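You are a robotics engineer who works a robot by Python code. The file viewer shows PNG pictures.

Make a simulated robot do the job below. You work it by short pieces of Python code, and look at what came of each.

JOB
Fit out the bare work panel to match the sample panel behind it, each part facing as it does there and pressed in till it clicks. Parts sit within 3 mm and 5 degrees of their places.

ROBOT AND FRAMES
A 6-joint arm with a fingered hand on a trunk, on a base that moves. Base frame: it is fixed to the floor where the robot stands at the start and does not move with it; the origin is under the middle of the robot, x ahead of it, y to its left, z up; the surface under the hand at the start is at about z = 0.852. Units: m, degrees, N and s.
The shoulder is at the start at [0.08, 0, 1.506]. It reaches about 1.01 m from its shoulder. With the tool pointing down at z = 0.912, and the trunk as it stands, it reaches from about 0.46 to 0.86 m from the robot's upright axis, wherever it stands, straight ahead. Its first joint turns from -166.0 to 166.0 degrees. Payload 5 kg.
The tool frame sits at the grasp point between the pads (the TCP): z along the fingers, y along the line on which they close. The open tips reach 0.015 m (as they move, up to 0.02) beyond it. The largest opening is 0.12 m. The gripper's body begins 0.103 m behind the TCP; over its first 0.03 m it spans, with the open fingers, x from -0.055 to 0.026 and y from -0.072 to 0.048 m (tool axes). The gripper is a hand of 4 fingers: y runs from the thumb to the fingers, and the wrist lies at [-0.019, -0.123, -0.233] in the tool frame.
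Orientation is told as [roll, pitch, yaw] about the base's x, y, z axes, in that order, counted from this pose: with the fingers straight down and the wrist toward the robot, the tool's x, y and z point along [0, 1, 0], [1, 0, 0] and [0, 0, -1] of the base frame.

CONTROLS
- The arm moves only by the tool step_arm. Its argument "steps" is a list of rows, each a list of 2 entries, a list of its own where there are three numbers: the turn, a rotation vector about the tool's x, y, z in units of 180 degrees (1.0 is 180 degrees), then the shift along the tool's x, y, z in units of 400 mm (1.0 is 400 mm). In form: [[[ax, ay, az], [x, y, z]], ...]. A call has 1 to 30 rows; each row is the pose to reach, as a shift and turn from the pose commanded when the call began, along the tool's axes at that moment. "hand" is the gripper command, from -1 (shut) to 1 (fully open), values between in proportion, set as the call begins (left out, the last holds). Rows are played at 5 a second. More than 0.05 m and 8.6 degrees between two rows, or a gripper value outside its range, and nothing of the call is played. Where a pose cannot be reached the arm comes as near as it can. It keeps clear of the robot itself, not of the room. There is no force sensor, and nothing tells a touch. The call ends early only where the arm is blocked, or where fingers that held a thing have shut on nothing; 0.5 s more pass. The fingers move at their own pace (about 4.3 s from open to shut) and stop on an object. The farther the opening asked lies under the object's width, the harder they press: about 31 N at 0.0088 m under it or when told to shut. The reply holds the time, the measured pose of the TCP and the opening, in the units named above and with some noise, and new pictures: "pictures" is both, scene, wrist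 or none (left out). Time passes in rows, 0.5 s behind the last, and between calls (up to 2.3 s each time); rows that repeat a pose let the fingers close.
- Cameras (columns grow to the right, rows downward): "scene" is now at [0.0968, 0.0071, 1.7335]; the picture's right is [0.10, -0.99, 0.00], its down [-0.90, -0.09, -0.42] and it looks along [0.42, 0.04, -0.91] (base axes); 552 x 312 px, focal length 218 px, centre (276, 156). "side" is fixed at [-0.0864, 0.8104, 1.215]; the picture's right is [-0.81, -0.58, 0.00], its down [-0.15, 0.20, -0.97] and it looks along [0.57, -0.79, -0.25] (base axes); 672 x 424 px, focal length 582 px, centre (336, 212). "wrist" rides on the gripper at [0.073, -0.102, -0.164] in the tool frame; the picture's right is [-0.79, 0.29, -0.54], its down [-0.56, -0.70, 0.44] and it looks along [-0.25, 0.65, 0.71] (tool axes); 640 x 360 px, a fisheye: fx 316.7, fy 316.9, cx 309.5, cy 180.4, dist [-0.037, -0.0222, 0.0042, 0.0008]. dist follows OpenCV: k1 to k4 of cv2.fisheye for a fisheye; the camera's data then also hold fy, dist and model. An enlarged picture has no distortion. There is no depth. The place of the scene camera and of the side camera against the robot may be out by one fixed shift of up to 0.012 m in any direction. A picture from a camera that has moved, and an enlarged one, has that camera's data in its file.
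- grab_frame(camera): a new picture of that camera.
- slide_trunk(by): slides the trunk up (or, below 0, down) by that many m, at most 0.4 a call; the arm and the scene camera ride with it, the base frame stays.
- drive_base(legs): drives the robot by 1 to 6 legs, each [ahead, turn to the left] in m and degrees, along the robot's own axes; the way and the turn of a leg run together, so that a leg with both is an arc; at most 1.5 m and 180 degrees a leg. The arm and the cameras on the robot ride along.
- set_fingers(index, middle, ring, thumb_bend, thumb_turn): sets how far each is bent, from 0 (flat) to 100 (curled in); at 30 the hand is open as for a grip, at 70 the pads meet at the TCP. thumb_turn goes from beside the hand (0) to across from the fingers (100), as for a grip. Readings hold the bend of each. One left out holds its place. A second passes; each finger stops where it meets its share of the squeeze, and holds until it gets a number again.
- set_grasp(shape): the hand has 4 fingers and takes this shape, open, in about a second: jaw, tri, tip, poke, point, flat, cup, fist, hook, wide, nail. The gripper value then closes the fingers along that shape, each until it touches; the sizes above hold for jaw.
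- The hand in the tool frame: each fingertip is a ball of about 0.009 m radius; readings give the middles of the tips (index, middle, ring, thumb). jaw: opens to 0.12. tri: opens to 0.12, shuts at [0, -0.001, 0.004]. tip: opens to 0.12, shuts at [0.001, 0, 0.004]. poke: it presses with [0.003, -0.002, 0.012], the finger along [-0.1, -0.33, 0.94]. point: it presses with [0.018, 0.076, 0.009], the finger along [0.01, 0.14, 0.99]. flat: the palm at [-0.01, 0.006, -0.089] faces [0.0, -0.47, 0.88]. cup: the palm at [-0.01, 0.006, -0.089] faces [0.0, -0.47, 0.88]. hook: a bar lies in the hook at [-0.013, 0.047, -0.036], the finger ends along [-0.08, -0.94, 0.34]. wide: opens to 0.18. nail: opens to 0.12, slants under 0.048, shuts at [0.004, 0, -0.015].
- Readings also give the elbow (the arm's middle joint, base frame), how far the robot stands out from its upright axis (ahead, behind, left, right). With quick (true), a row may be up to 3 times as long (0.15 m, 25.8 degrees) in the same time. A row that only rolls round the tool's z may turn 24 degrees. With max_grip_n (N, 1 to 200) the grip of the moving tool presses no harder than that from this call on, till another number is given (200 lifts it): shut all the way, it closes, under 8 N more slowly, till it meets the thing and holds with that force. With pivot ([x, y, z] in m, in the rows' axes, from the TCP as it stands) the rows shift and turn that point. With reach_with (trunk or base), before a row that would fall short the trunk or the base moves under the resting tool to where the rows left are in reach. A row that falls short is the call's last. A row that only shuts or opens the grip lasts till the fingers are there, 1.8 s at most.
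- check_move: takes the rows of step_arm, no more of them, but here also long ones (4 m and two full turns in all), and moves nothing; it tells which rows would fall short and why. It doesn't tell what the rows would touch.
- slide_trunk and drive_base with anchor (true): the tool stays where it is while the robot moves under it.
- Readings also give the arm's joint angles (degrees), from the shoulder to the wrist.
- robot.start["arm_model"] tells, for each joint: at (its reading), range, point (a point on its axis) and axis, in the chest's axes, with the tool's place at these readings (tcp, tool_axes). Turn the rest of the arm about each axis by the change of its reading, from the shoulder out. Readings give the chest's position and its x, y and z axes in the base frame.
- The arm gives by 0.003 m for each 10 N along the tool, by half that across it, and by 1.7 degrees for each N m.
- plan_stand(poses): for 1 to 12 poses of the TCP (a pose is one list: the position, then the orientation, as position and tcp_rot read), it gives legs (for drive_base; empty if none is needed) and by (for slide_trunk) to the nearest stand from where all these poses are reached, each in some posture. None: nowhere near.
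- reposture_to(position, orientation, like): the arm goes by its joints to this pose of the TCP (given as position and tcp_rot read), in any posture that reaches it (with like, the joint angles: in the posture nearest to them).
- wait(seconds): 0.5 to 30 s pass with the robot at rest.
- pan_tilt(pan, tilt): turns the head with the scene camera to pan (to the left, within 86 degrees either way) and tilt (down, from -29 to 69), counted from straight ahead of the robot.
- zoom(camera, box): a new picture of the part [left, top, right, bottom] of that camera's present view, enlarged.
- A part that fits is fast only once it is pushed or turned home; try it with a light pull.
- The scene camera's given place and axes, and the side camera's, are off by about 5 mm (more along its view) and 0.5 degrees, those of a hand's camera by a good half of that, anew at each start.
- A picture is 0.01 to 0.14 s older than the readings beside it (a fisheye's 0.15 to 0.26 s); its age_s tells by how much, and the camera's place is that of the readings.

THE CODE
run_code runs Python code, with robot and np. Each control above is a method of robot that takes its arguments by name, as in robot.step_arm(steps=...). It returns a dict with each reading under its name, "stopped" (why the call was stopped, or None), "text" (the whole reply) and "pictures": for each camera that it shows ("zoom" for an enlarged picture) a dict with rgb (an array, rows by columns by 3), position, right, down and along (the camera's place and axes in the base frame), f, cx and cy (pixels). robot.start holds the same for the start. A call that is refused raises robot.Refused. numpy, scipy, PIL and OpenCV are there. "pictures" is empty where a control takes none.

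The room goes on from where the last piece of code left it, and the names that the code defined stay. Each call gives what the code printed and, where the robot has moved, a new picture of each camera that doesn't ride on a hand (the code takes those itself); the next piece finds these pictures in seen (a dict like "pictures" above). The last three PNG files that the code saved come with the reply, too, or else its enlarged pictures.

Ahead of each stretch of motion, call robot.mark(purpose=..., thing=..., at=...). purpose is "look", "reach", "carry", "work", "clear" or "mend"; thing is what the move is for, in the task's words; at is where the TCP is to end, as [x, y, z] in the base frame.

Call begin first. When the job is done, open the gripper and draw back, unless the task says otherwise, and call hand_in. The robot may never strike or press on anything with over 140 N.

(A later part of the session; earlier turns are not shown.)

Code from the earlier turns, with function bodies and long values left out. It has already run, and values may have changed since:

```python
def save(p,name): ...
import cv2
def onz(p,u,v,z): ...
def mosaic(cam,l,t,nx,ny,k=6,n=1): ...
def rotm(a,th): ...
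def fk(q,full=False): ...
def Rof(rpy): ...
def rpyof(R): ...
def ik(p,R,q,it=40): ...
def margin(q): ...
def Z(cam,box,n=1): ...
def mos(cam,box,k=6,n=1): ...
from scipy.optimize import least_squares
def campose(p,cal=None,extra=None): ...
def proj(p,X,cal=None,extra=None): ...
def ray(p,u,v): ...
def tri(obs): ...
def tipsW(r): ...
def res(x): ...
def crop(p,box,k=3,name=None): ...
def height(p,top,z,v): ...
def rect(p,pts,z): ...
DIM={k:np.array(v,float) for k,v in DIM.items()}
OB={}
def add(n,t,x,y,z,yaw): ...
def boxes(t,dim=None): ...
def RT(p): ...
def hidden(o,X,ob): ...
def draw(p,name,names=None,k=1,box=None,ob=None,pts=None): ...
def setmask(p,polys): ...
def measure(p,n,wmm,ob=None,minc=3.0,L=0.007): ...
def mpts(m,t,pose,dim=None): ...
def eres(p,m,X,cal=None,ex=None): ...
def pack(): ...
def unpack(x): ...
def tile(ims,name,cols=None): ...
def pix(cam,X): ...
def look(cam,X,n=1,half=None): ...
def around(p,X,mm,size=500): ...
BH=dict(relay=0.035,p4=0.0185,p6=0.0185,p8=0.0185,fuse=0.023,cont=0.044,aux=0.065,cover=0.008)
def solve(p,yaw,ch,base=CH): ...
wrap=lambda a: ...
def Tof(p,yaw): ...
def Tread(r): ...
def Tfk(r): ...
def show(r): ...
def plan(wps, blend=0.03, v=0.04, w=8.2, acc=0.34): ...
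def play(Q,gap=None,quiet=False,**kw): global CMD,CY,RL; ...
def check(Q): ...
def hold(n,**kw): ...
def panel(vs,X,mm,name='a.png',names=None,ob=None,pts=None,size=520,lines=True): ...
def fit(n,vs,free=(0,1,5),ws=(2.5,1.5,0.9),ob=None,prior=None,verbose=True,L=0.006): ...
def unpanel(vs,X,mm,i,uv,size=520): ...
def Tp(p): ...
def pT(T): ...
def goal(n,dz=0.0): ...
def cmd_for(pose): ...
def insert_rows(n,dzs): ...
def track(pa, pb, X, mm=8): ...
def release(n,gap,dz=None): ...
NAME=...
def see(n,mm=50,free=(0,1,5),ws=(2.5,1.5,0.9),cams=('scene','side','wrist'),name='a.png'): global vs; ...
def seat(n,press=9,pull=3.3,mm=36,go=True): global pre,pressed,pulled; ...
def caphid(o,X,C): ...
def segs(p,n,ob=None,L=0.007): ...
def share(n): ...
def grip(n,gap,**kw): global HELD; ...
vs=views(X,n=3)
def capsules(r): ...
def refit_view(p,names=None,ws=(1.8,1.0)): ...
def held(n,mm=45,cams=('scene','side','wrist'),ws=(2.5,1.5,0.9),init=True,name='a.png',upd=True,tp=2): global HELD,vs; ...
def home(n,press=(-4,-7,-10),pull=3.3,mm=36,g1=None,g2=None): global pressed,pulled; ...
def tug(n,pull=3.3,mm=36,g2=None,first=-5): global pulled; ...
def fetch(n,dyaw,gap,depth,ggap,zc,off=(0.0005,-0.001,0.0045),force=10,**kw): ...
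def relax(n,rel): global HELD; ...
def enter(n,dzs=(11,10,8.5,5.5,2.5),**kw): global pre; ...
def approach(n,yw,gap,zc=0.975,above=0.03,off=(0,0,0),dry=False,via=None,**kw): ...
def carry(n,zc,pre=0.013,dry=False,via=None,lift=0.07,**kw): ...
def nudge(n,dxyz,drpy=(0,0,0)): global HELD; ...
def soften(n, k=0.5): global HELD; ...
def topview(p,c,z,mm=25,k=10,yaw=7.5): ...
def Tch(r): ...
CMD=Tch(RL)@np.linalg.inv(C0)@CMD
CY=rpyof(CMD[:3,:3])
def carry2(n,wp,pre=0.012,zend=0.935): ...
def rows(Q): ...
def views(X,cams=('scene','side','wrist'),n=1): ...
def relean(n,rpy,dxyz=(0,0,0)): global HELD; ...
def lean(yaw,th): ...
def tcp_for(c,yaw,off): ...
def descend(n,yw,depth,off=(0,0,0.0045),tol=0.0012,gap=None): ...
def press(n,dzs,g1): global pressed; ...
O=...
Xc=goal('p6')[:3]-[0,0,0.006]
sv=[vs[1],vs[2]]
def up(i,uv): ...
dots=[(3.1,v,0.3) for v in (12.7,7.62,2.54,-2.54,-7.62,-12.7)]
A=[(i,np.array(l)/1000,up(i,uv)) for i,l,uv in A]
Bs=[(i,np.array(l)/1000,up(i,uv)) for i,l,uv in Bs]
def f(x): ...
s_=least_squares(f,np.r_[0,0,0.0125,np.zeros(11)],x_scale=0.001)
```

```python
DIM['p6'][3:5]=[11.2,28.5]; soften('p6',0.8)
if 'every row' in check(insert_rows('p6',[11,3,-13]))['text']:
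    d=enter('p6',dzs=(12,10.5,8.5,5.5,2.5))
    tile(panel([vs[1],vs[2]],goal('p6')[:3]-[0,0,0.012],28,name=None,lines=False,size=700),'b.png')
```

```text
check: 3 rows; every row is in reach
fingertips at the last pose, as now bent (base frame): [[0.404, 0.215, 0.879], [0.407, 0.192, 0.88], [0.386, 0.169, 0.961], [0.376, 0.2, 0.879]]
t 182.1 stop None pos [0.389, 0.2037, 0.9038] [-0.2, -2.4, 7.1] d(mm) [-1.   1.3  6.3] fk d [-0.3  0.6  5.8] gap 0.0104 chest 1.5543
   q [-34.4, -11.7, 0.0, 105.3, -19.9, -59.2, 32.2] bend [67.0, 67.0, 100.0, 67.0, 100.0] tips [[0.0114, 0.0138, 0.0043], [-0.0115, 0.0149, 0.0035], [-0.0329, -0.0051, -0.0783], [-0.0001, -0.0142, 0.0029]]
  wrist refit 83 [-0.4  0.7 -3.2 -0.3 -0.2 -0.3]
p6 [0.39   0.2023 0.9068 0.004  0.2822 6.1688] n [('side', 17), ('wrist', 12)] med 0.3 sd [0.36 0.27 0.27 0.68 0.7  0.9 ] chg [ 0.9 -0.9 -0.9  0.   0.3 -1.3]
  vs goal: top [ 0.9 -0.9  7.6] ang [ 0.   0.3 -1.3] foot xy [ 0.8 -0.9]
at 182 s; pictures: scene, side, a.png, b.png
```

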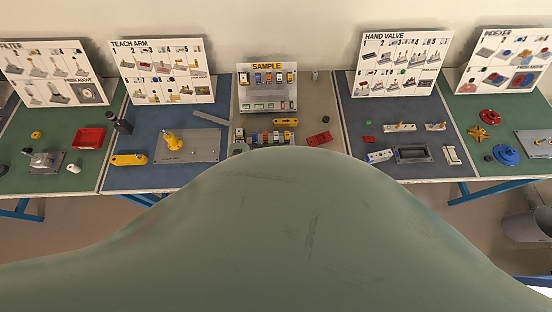

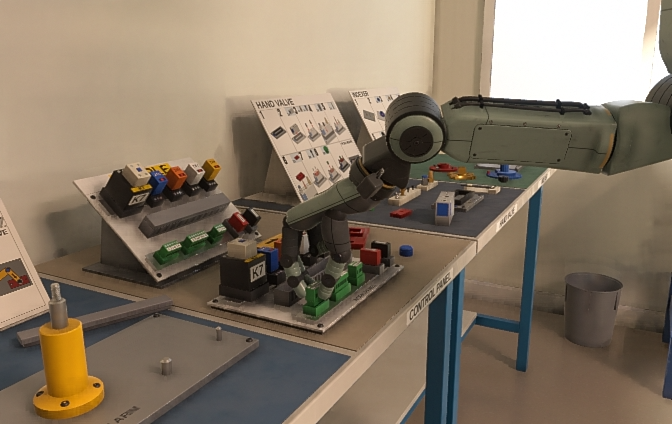

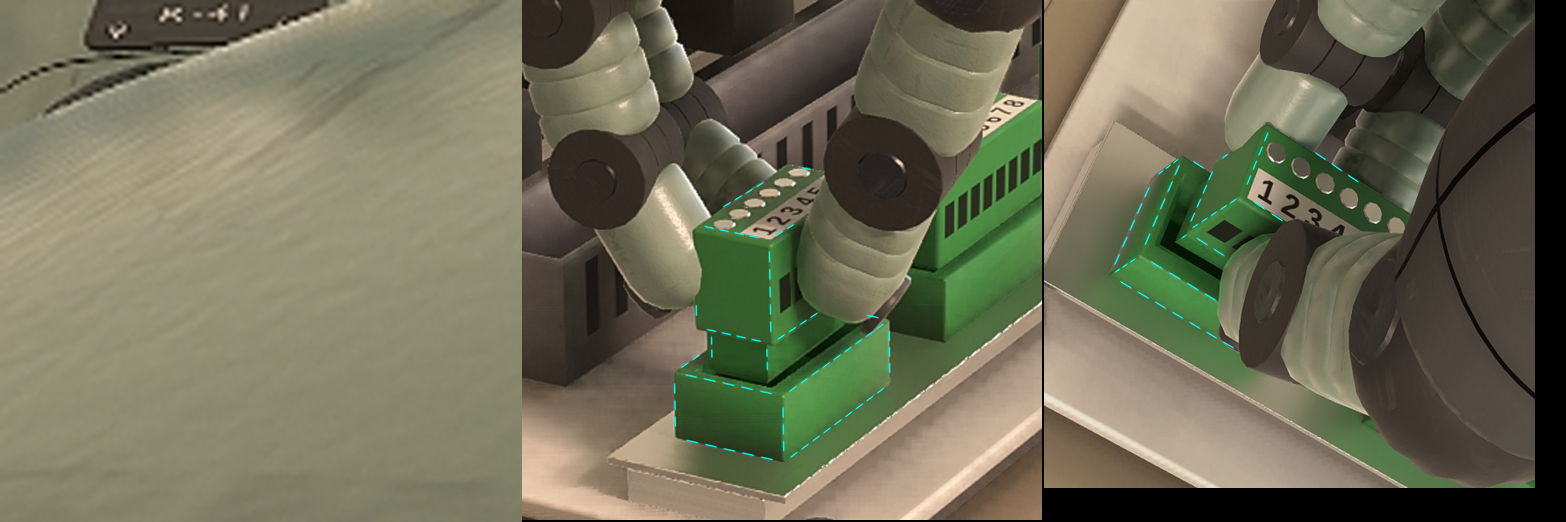

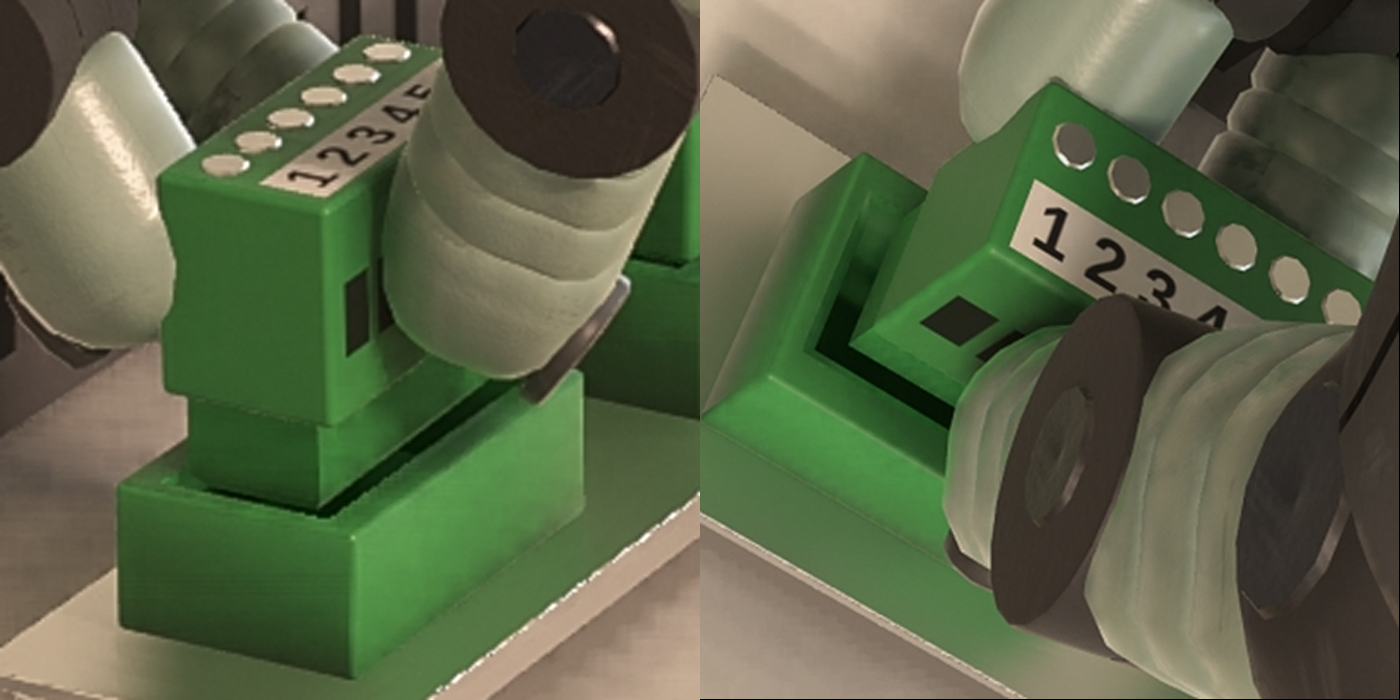

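```python
robot.mark(purpose='mend',thing=NAME['p6'],at=cmd_for(goal('p6'))[0].tolist())
r0=insert_rows('p6',[7.5]); nudge('p6',[-1.2,1.3,0],[0,0,0.3])
play(r0+insert_rows('p6',[8.8,7,5,3])); held('p6',upd=False); pre=vs
tile(panel([vs[1],vs[2]],goal('p6')[:3]-[0,0,0.012],28,name=None,lines=False,size=700),'b.png')
```

```text
t 183.4 stop None pos [0.389, 0.2033, 0.9022] [-0.2, -2.2, 7.6] d(mm) [ 0.2 -0.4  4.2] fk d [-0.2 -0.5  4.3] gap 0.0104 chest 1.5542
   q [-34.5, -11.8, 0.0, 105.3, -19.8, -59.1, 31.8] bend [67.0, 67.0, 100.0, 67.0, 100.0] tips [[0.0114, 0.0138, 0.0043], [-0.0115, 0.0149, 0.0035], [-0.0329, -0.0051, -0.0783], [-0.0001, -0.0142, 0.0029]]
  wrist refit 82 [ 0.9 -0.1 -0.6 -0.6 -0.4 -0.4]
p6 [ 0.3892  0.2027  0.9059 -0.1695  0.731   6.632 ] n [('side', 17), ('wrist', 13)] med 0.33 sd [0.39 0.26 0.33 0.74 0.67 0.93] chg [ 0.1 -0.6 -0.6 -0.2  0.7 -0.9]
  vs goal: top [ 0.1 -0.6  6.7] ang [-0.2  0.7 -0.9] foot xy [-0.2 -0.7]
at 183 s; pictures: scene, side, a.png, b.png
```

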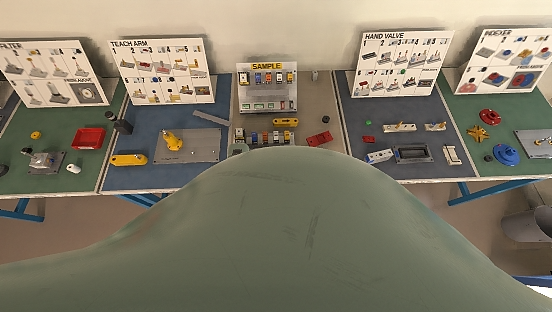

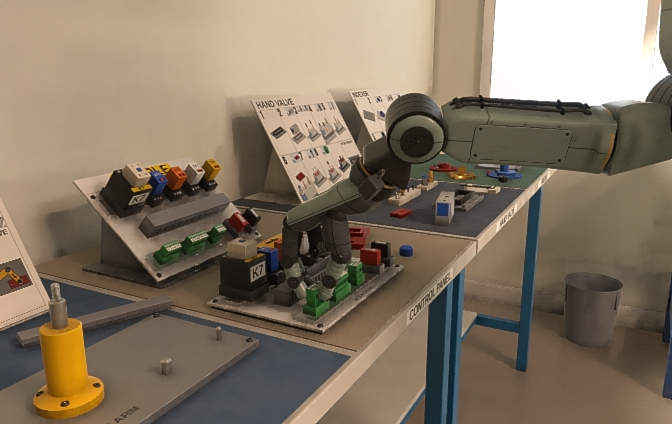

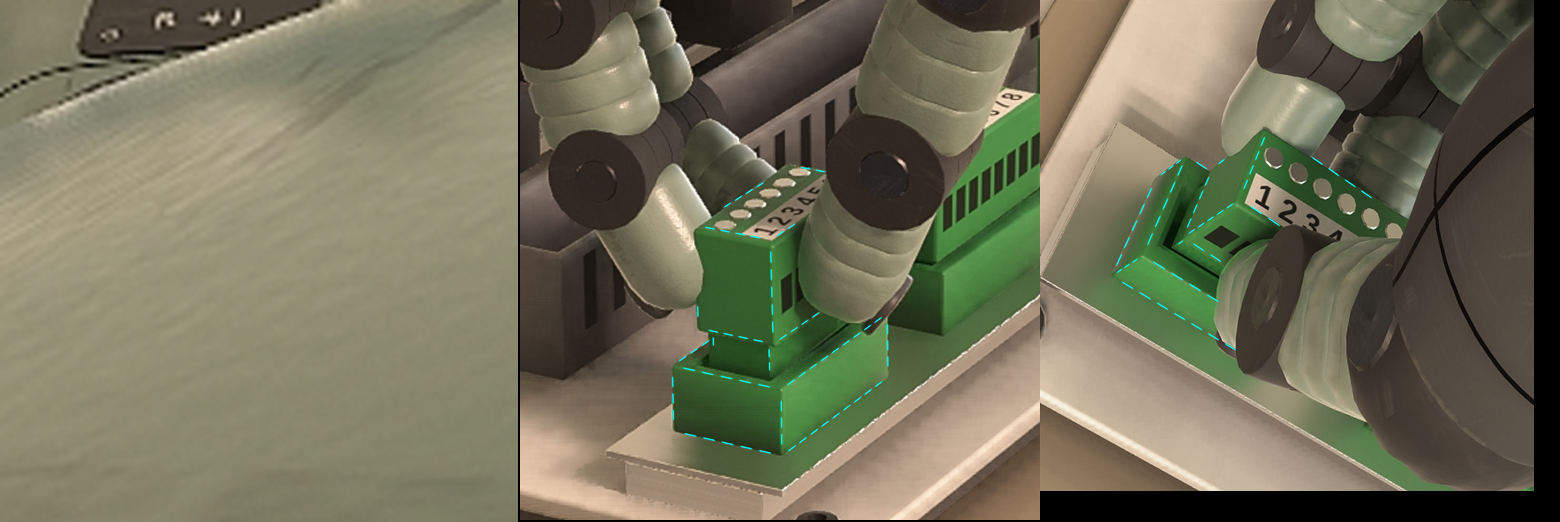

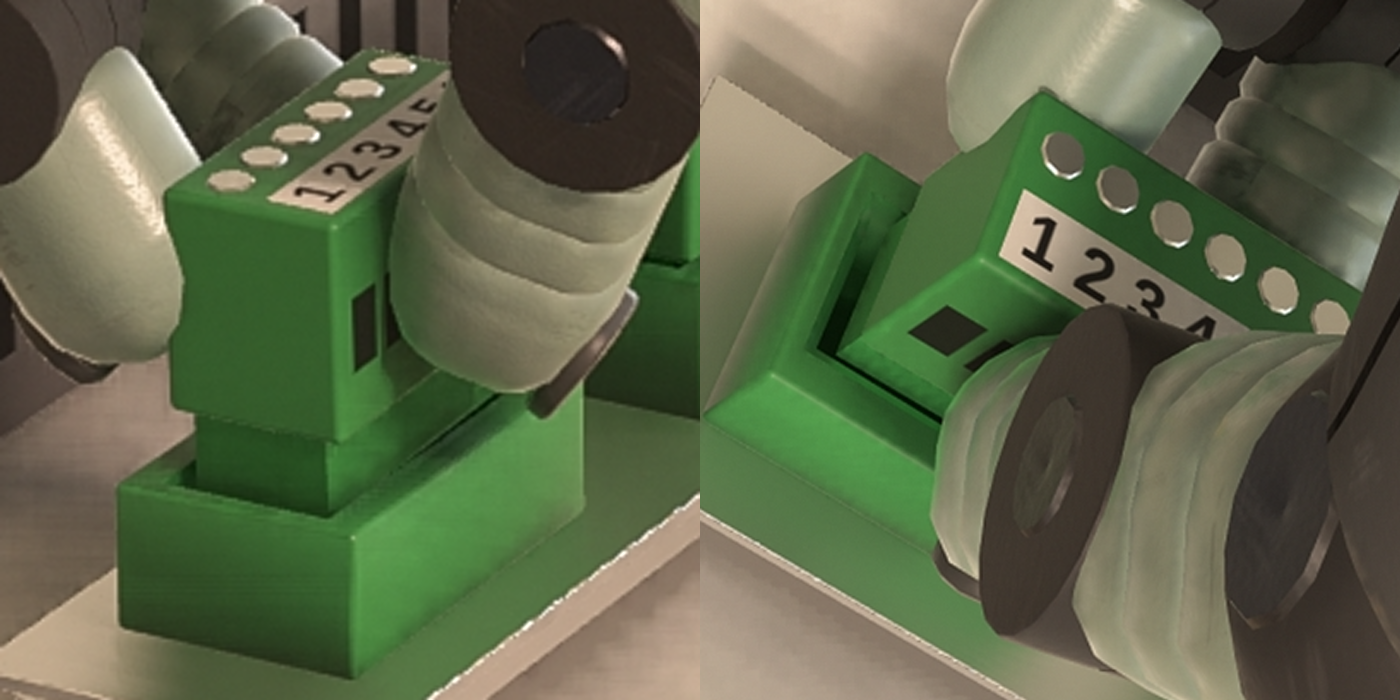

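```python
ims=[]
for p,z in ((vs[2],0.9059),(vs[2],0.8807),(vs[1],0.9059),(vs[1],0.8807)):
    im=topview(p,goal('p6'),z,mm=24,k=14); c=336
    if z>0.9:
        for v in (12.7,7.62,2.54,-2.54,-7.62,-12.7): cv2.drawMarker(im,(int(c-v*14),int(c-3.1*14)),(255,0,0),cv2.MARKER_CROSS,14)
        cv2.rectangle(im,(int(c-15.9*14),int(c-7.5*14)),(int(c+15.9*14),int(c+7.5*14)),(0,255,255))
    else:
        cv2.rectangle(im,(int(c-18.6*14),int(c-10.7*14)),(int(c+18.6*14),int(c+10.7*14)),(0,255,255))
        cv2.rectangle(im,(int(c-15.6*14),int(c-7*14)),(int(c+15.6*14),int(c+7*14)),(255,0,255))
    ims.append(im)
tile(ims,'a.png',2)
```

```text
at 183 s; pictures: a.png
```

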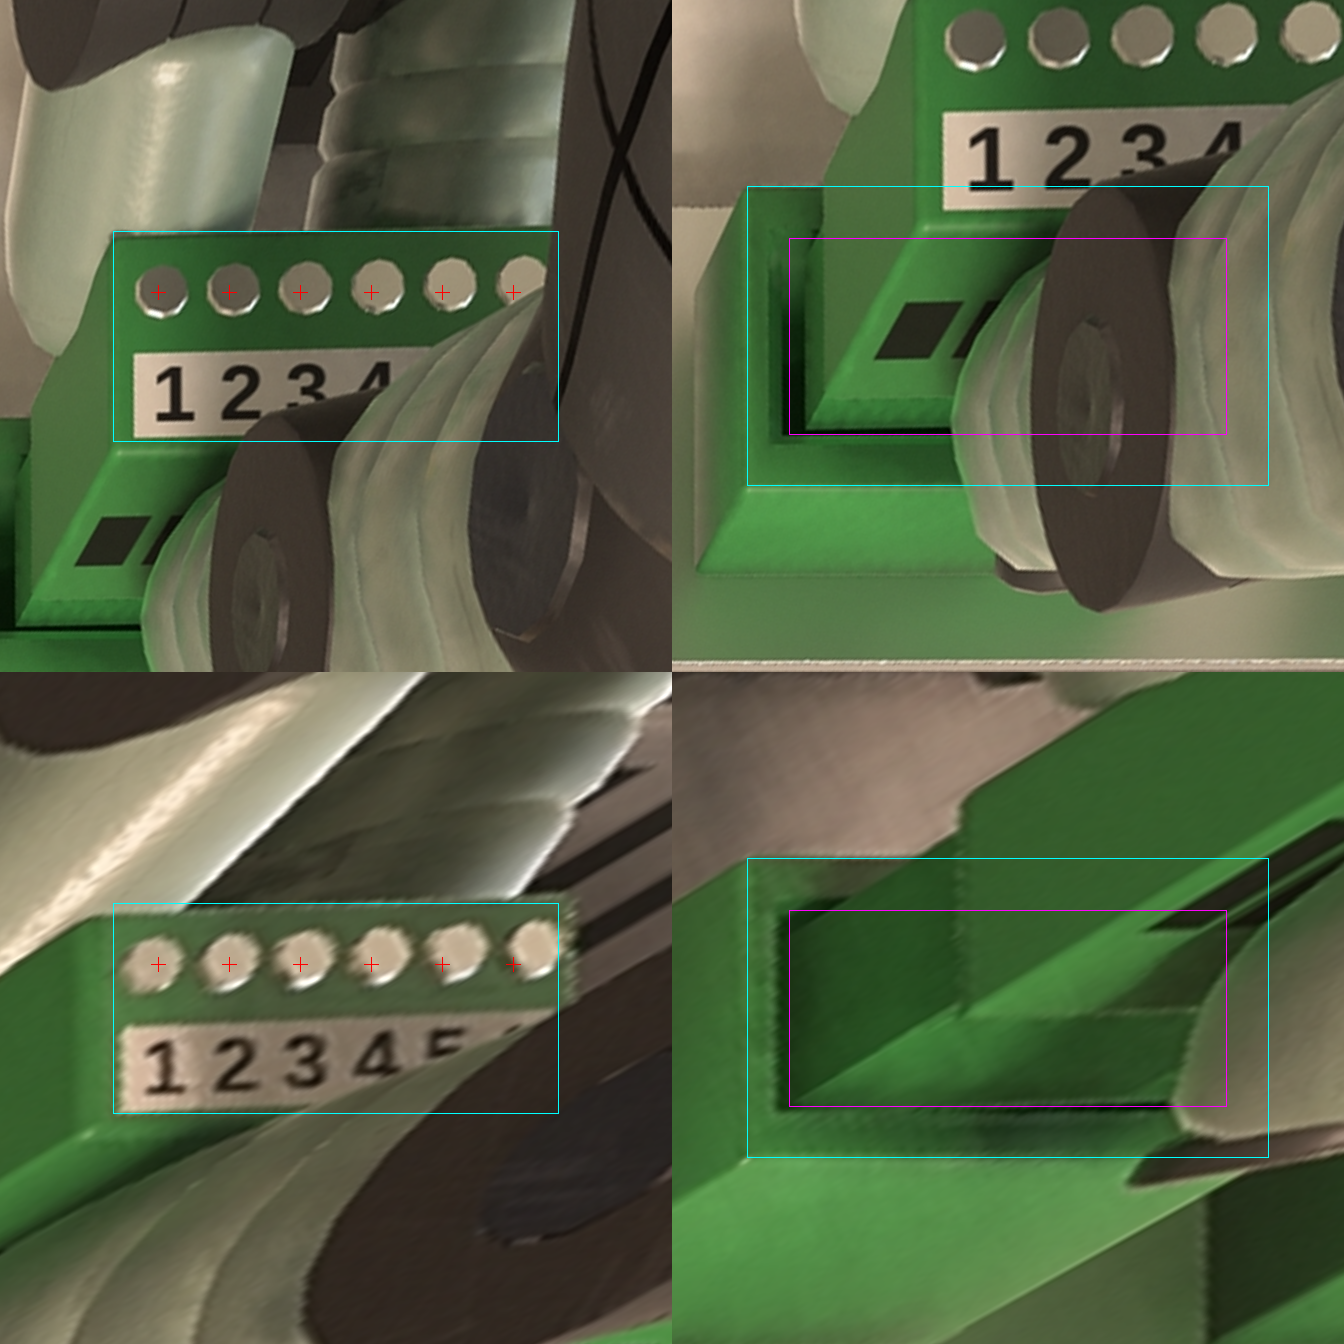

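```python
relean('p6',[1.0,0,-0.3],[0,0.1,0])
press('p6',(2,-0.5,-3,-5.5,-8,-10,-11.5),200)
```

```text
t 184.9 stop None pos [0.3894, 0.2044, 0.8956] [1.1, -2.8, 7.0] d(mm) [ 0.6  0.6 12.1] fk d [-0.1 -0.2 12.3] gap 0.0108 chest 1.5544
   q [-34.0, -12.0, 0.0, 104.0, -19.3, -56.8, 32.9] bend [67.0, 67.0, 100.0, 67.0, 100.0] tips [[0.0114, 0.0138, 0.0043], [-0.0117, 0.0142, 0.0045], [-0.0329, -0.0051, -0.0783], [-0.0001, -0.0142, 0.0029]]
  wrist refit 57 [ 0.5 -0.6  6.8 -0.2 -1.5 -2.5]
p6 [0.3891 0.2026 0.8989 4.2461 1.0558 5.6996] n [('side', 14), ('wrist', 11)] med 0.49 sd [0.38 0.21 0.18 0.53 1.3  0.95] chg [-0.  -0.7 -0.3  4.2  1.1 -1.8]
  vs goal: top [-0.  -0.7 -0.3] ang [ 4.2  1.1 -1.8] foot xy [-0.7  1.2]
at 185 s; pictures: scene, side, a.png, b.png
```

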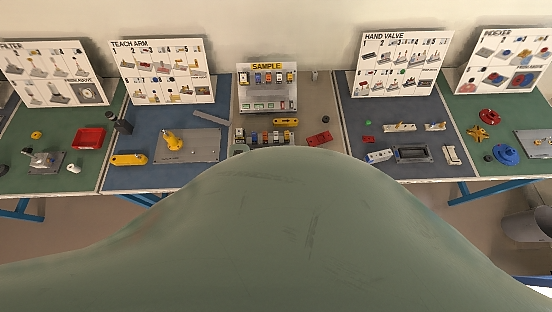

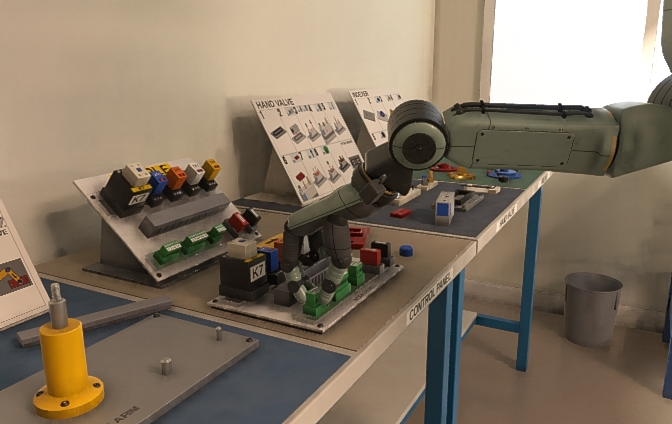

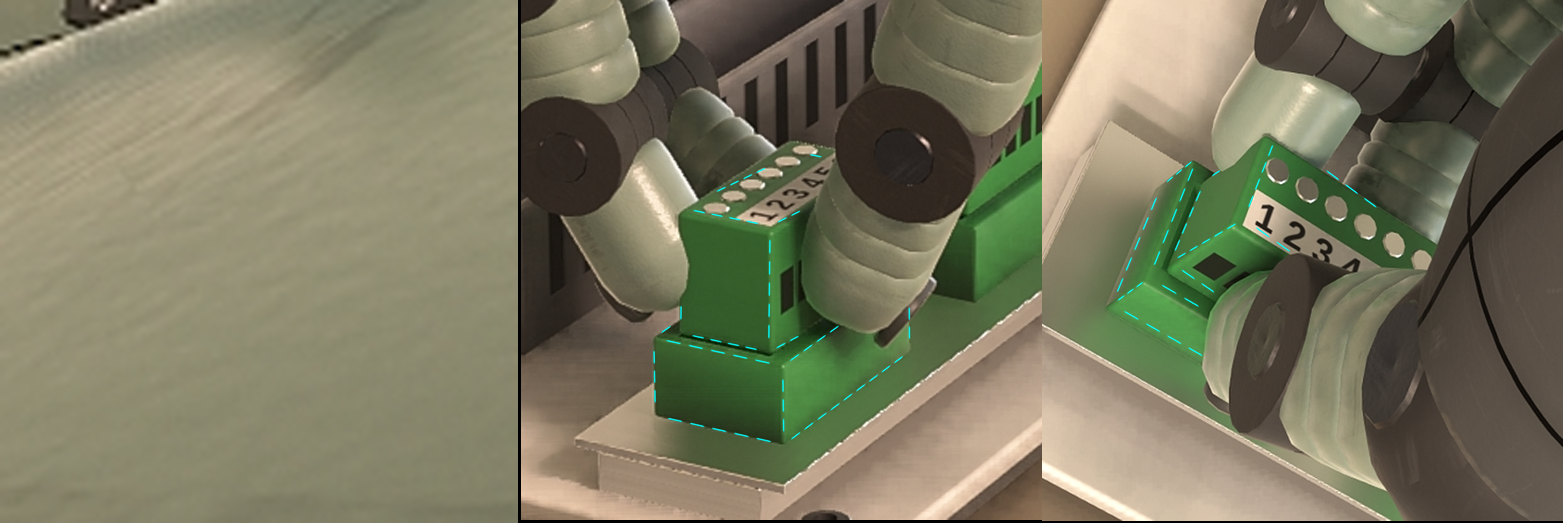

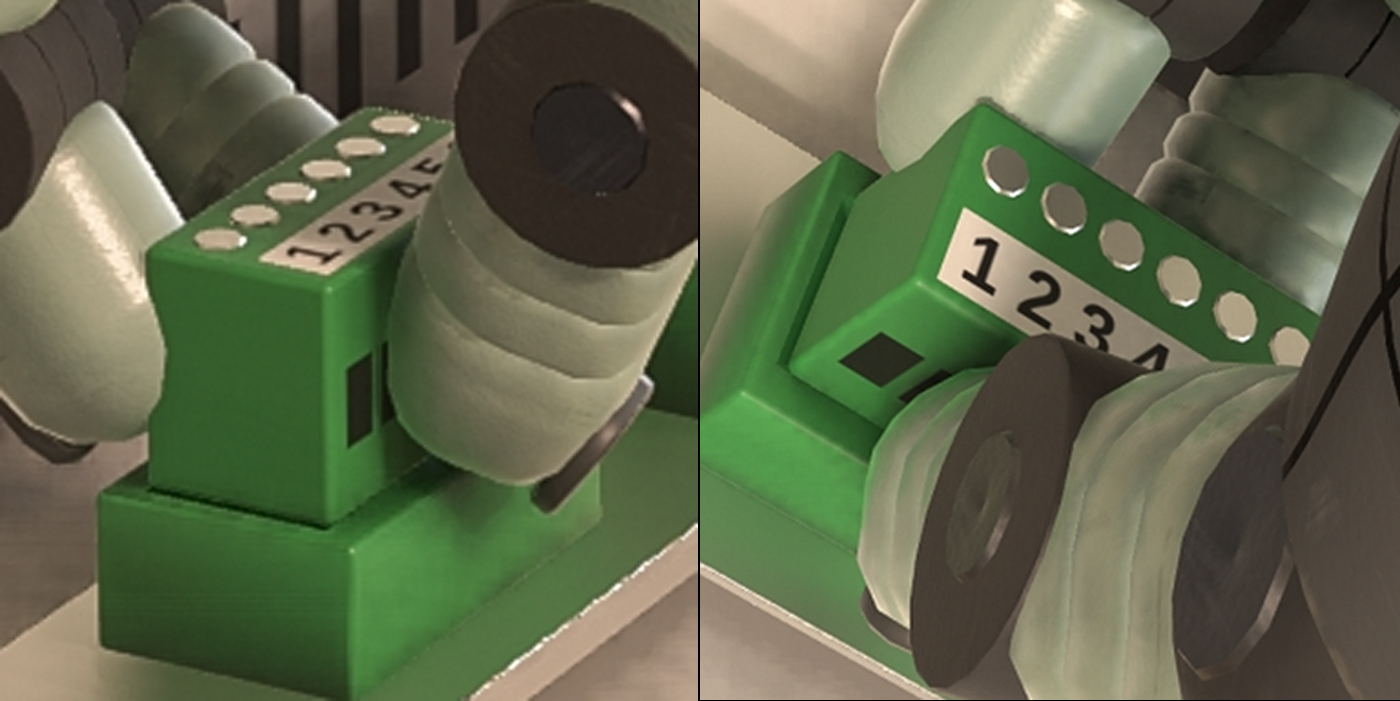

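```python
def plugtops(name='a.png'):
    p=look('side',goal('p8')[:3]); ims=[]
    for n,N in (('p6',6),('p8',8),('p4',4)):
        im=topview(p,goal(n),0.8993,mm=25,k=10); c=250
        for v in (np.arange(N)-(N-1)/2)*5.08: cv2.drawMarker(im,(int(c-v*10),int(c-31)),(255,0,0),cv2.MARKER_CROSS,14)
        w=DIM[n][1]*5; cv2.rectangle(im,(int(c-w),c-75),(int(c+w),c+75),(0,255,255)); ims.append(im)
    tile(ims,name)
plugtops()
```

```text
at 185 s; pictures: a.png
```

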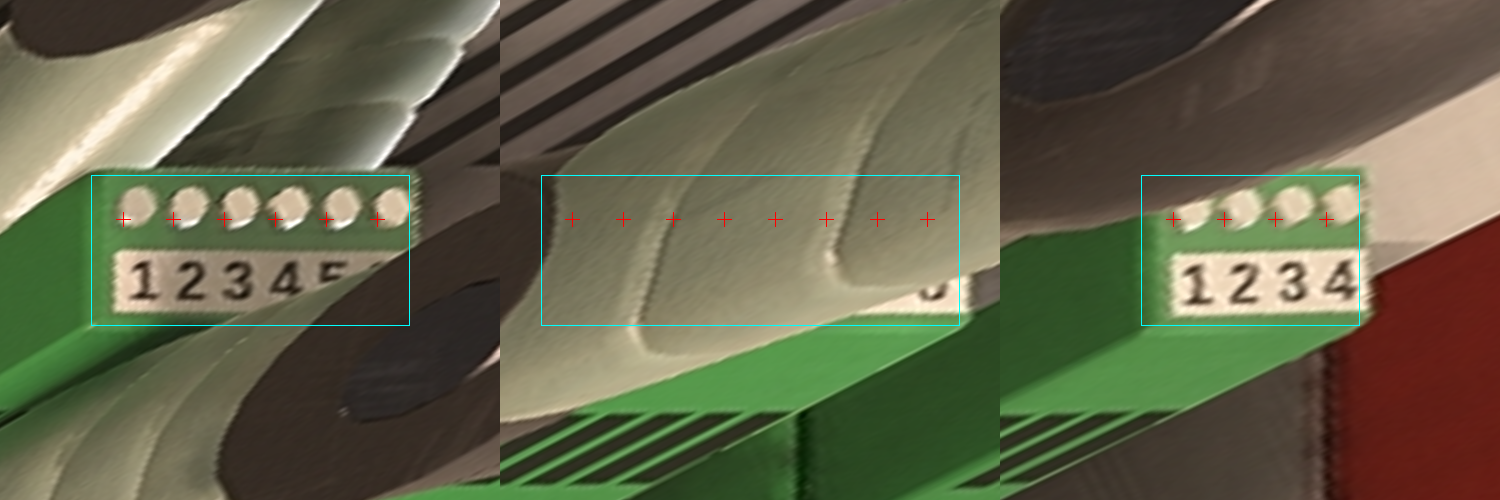

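```python
OB['p6']['p']=goal('p6'); tug('p6',pull=3.6,mm=28,first=-5)
```

```text
t 185.8 stop None pos [0.3887, 0.2045, 0.8975] [0.7, -2.2, 7.1] d(mm) [-0.1  0.7 -1.1] fk d [-0.9 -0.2 -1.2] gap 0.0104 chest 1.5543
   q [-34.0, -12.1, 0.0, 104.8, -19.1, -58.0, 32.4] bend [67.0, 67.0, 100.0, 67.0, 100.0] tips [[0.0114, 0.0138, 0.0043], [-0.0119, 0.0147, 0.0045], [-0.0329, -0.0051, -0.0783], [-0.0001, -0.0142, 0.0029]]
  wrist refit 67 [ 1.  -0.8  0.3 -1.1 -0.1  0.2]
p6 [0.3897 0.2022 0.8989 3.7251 0.9031 6.5576] n [('side', 15), ('wrist', 12)] med 0.43 sd [0.38 0.35 0.41 1.11 0.85 0.97] chg [ 0.6 -1.  -0.2  3.7  0.9 -0.9]
  vs goal: top [ 0.6 -1.  -0.2] ang [ 3.7  0.9 -0.9] foot xy [-0.1  0.6]
   top back press [-0.3   5.    0.98] pull [ 0.2  -0.3   0.97]
   top left press [-0.4   2.1   0.99] pull [ 0.1  -0.1   0.98]
   low left press [0.1  0.1  0.85] pull [0.   0.   0.98]
   top mid press [2.2  4.   0.67] pull [ 0.1  -0.1   0.97]
at 186 s; pictures: scene, side, a.png, b.png
```

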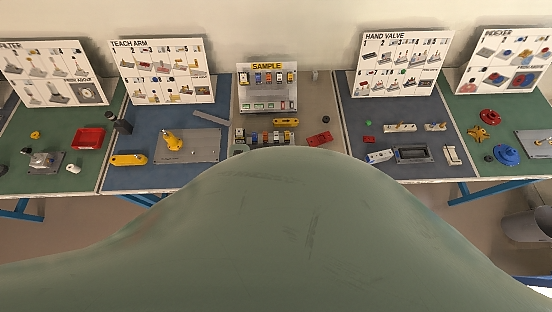

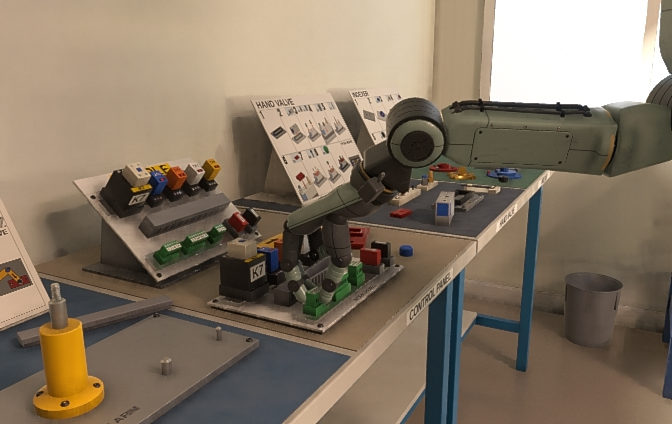

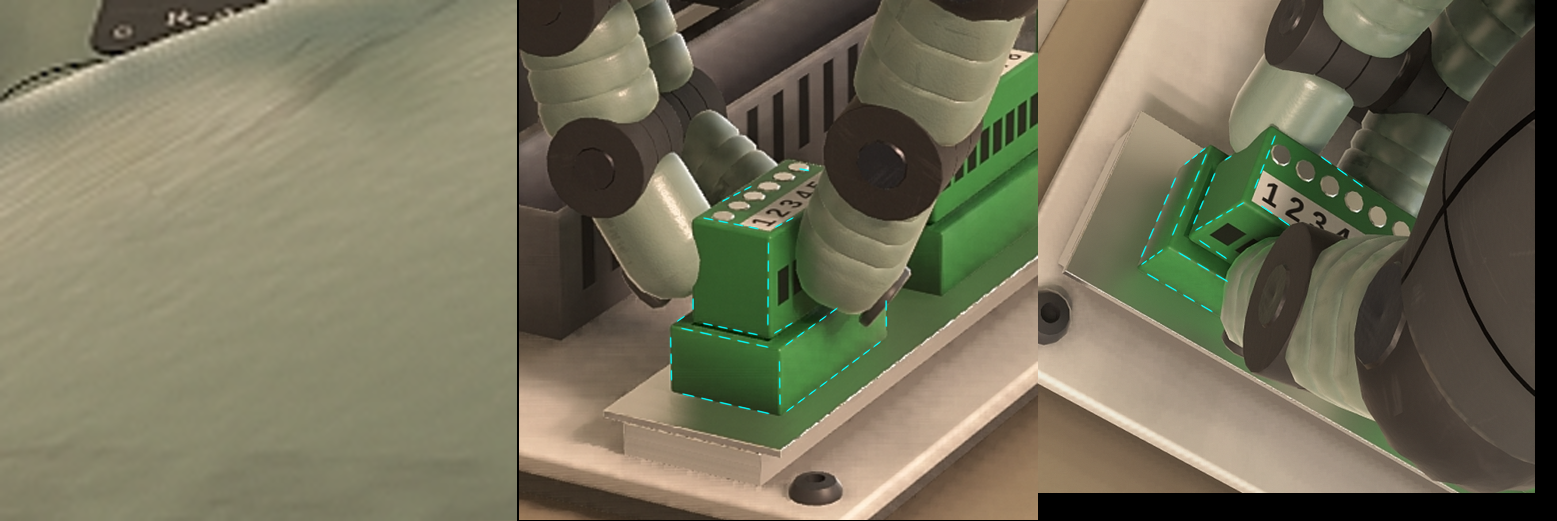

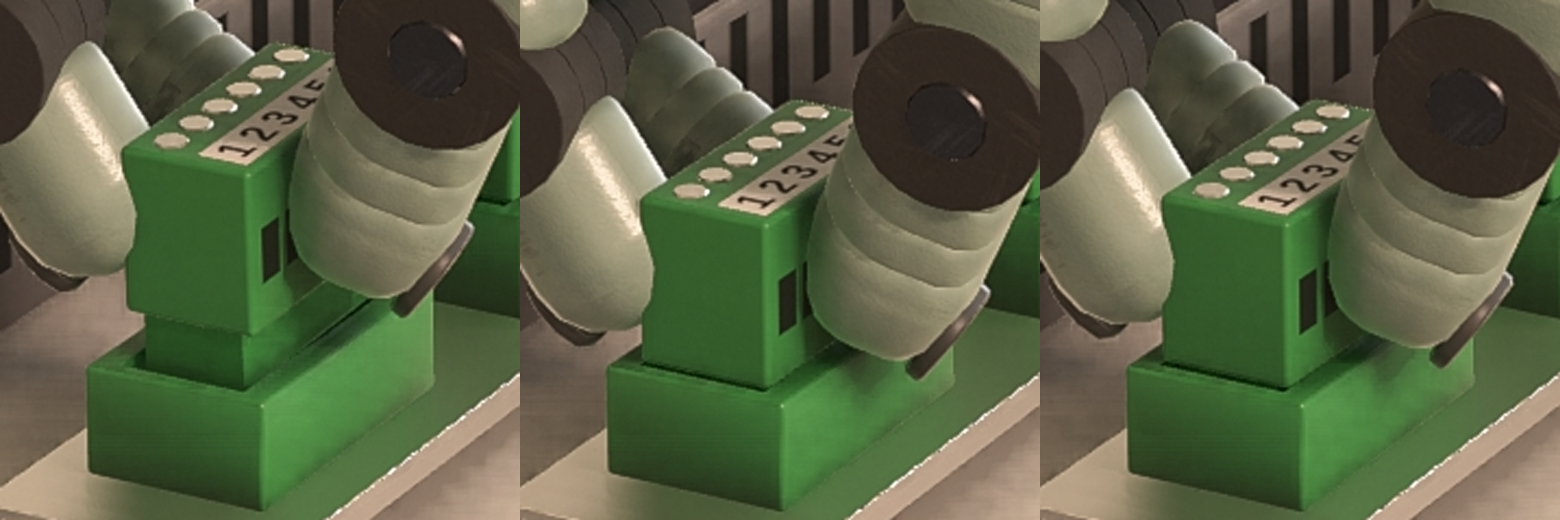

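```python
OB['p6']['p']=goal('p6')
for n in ('p4','p6','p8'): BH[n]=0.019; OB[n]['p']=goal(n)
release('p6',0.030)
O=OB['cover']['p'].copy(); p=CMD[:3,3].copy()
Q=plan([([p[0],p[1],0.985],7),([O[0],O[1],1.035],O[5])],blend=0.035)
if 'every row' in check(Q)['text']:
    robot.mark(purpose='reach',thing=NAME['cover'],at=[float(O[0]),float(O[1]),0.868])
    play(Q,gap=0.042)
    RL=robot.slide_trunk(by=-0.135); CMD[2,3]-=0.135; show(RL)
    def cviews(n='cover'):
        T=Tp(OB[n]['p']); C=capsules(RL); out=[]
        c=pix('scene',T[:3,3]); p=Z('scene',[round(c[0])-46,round(c[1])-26,round(c[0])+46,round(c[1])+26],2); p['caps']=C
        H,W=p['rgb'].shape[:2]; yy,xx=np.mgrid[:H,:W]; u=(xx-p['cx'])/p['f']*218.2+276; v=(yy-p['cy'])/p['f']*218.2+156; p['mask']=v>144.5+0.003*(u-290)**2; out.append(p)
        E=np.array([pix('side',(T@[0,s*0.105,0,1])[:3]) for s in (1,-1)]); lo=np.floor(E.min(0)-[18,18]).clip(0); hi=np.ceil(np.maximum(E.max(0)+[18,24],lo+[112,71]))
        p=mos('side',[lo[0],lo[1],hi[0],hi[1]]); p['caps']=C; out.append(p)
        p=look('wrist',(T@[0,0.055,0,1])[:3],half=(110,90)); p['caps']=C[:-4]; p['w']=0.4; out.append(p)
        return out
    vs=cviews(); fit('cover',vs,free=(0,1,2,5))
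    pts=[(t,0.009) for t in tipsW(RL)]
    for p,nm in zip(vs,'abc'): draw(p,nm+'.png',names=['cover'],k=2 if p['cam']=='scene' else 1,pts=pts)
    R,t=RT(OB['cover']['p']); print((((tipsW(RL)-t)@R)*1000).round(1))
```

```text
check: 12 rows; every row is in reach
fingertips at the last pose, as now bent (base frame): [[0.658, 0.392, 1.033], [0.652, 0.37, 1.033], [0.615, 0.356, 1.103], [0.607, 0.393, 1.034]]
t 190.4 stop None pos [0.6311, 0.388, 1.0361] [0.3, 0.2, -15.2] d(mm) [-0.9  1.6  1.1] fk d [-1.5  0.8  1.8] gap 0.0429 chest 1.555
   q [-39.1, 39.8, 0.0, 57.2, -30.0, -75.3, 56.4] bend [56.0, 56.0, 95.0, 56.0, 100.0] tips [[0.0119, 0.0298, 0.0041], [-0.0109, 0.0303, 0.0043], [-0.0336, -0.0081, -0.0663], [0.0006, -0.0307, 0.003]]
t 192.5 stop None pos [0.6311, 0.3874, 0.9038] [0.3, 0.1, -15.1] d(mm) [-0.9  1.   3.8] fk d [0.8 0.6 4.4] gap 0.0429 chest 1.4204
   q [-39.0, 39.8, 0.0, 57.5, -29.9, -75.4, 56.3] bend [56.0, 56.0, 95.0, 56.0, 100.0] tips [[0.0119, 0.0298, 0.0041], [-0.0109, 0.0303, 0.0043], [-0.0336, -0.0081, -0.0663], [0.0006, -0.0307, 0.003]]
cover [  0.6316   0.3866   0.8653   0.       0.     -14.9121] n [('scene', 31), ('side', 53), ('wrist', 15)] med 0.54 sd [0.15 0.09 0.09 0.1 ] chg [-0.3  0.2  0.1  0.   0.   0.4]
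[[ 29.1  12.5  34.4]
 [ 29.5 -10.3  34.1]
 [ -8.8 -33.3 104.6]
 [-31.4   1.3  35.6]]
at 193 s; pictures: scene, side, a.png, b.png, c.png
```

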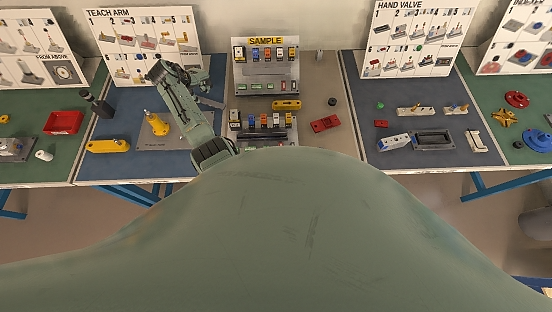

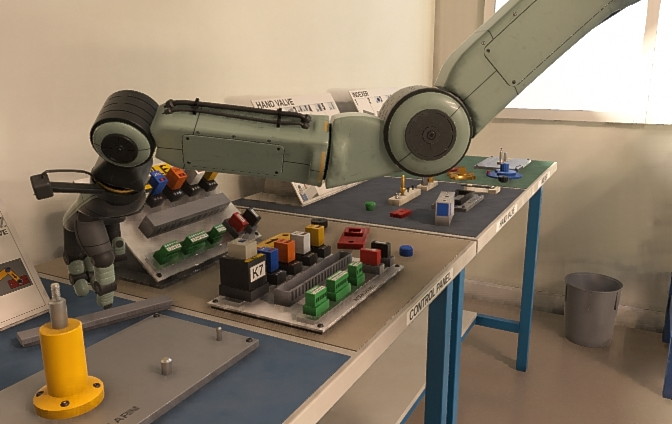

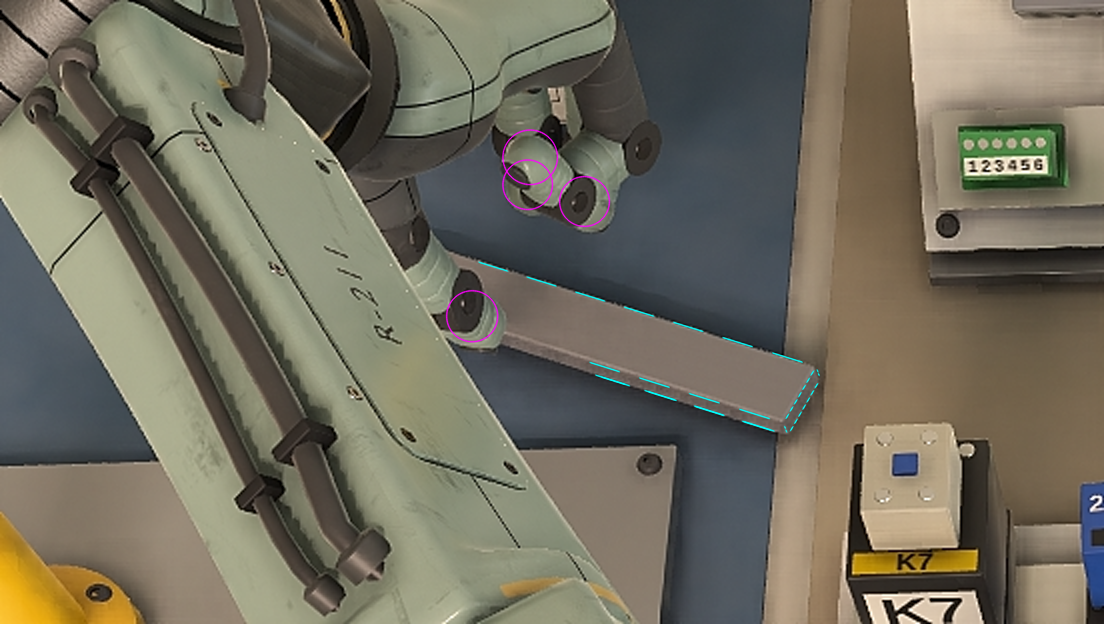

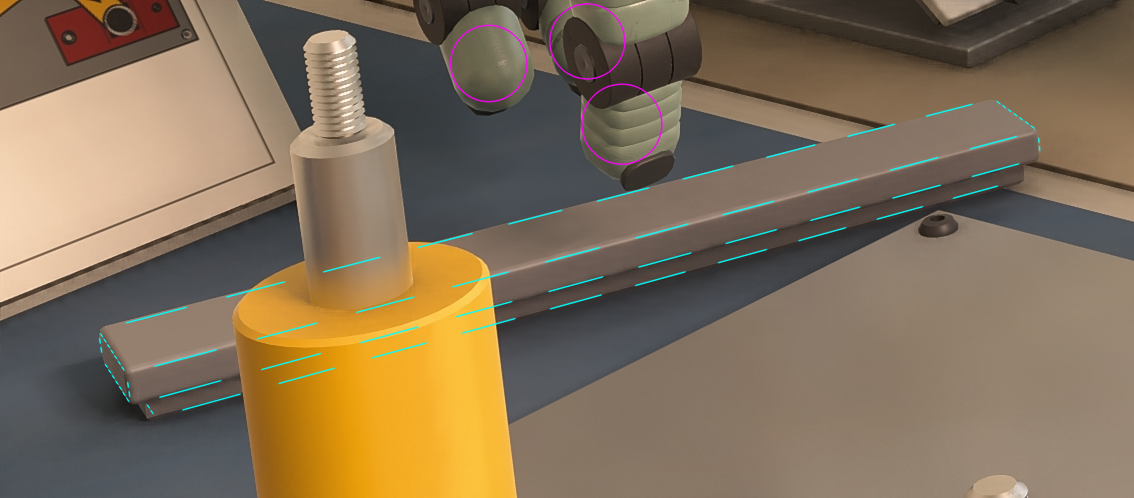

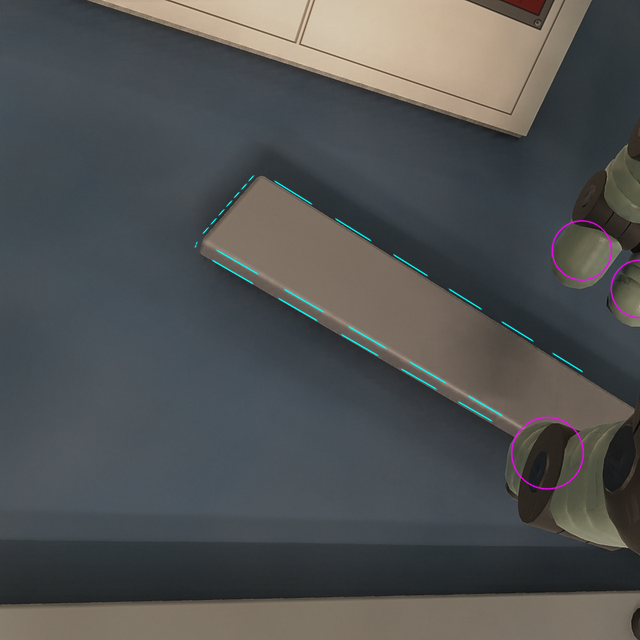

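```python
CMD[:3,3]+=[-0.0004,0.0007,0.0007]
O=OB['cover']['p'].copy(); yw=-15.2; g=tcp_for([O[0],O[1],0.8672],yw,[0.0003,-0.0003,0])
Q=plan([([g[0],g[1],0.885],yw),(g+[0,0,0.002],yw)],blend=0.006,v=0.016); Q=np.r_[Q,[np.r_[g,0,0,yw]]]
if 'every row' in check(Q)['text']:
    play(Q); vs=cviews(); fit('cover',vs,free=(0,1,5),ws=(1.5,0.9))
    R,t=RT(OB['cover']['p']); print((((tipsW(RL)-t)@R)*1000).round(1))
    v3=views(O[:3]); panel(v3,O[:3],45,names=['cover'],pts=[(t,0.009) for t in tipsW(RL)],size=600)
```

```text
check: 5 rows; every row is in reach
fingertips at the last pose, as now bent (base frame): [[0.664, 0.39, 0.864], [0.658, 0.367, 0.864], [0.615, 0.356, 0.934], [0.602, 0.394, 0.865]]
t 193.8 stop None pos [0.632, 0.3855, 0.869] [0.3, 0.2, -15.0] d(mm) [ 0.1 -0.7  1.8] fk d [0.4 0.3 2. ] gap 0.0429 chest 1.4205
   q [-39.0, 40.0, 0.0, 51.3, -30.8, -70.3, 59.3] bend [56.0, 56.0, 95.0, 56.0, 100.0] tips [[0.0119, 0.0298, 0.0041], [-0.0109, 0.0303, 0.0043], [-0.0336, -0.0081, -0.0663], [0.0006, -0.0307, 0.003]]
cover [  0.6318   0.3865   0.8653   0.       0.     -15.1458] n [('scene', 34), ('side', 49), ('wrist', 22)] med 0.41 sd [0.08 0.08 0.08] chg [ 0.2 -0.1  0.   0.   0.  -0.2]
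[[ 30.2  11.1  -0.4]
 [ 30.7 -11.7  -0.8]
 [ -7.4 -34.9  69.8]
 [-30.3  -0.4   0.8]]
at 194 s; pictures: scene, side, a.png
```

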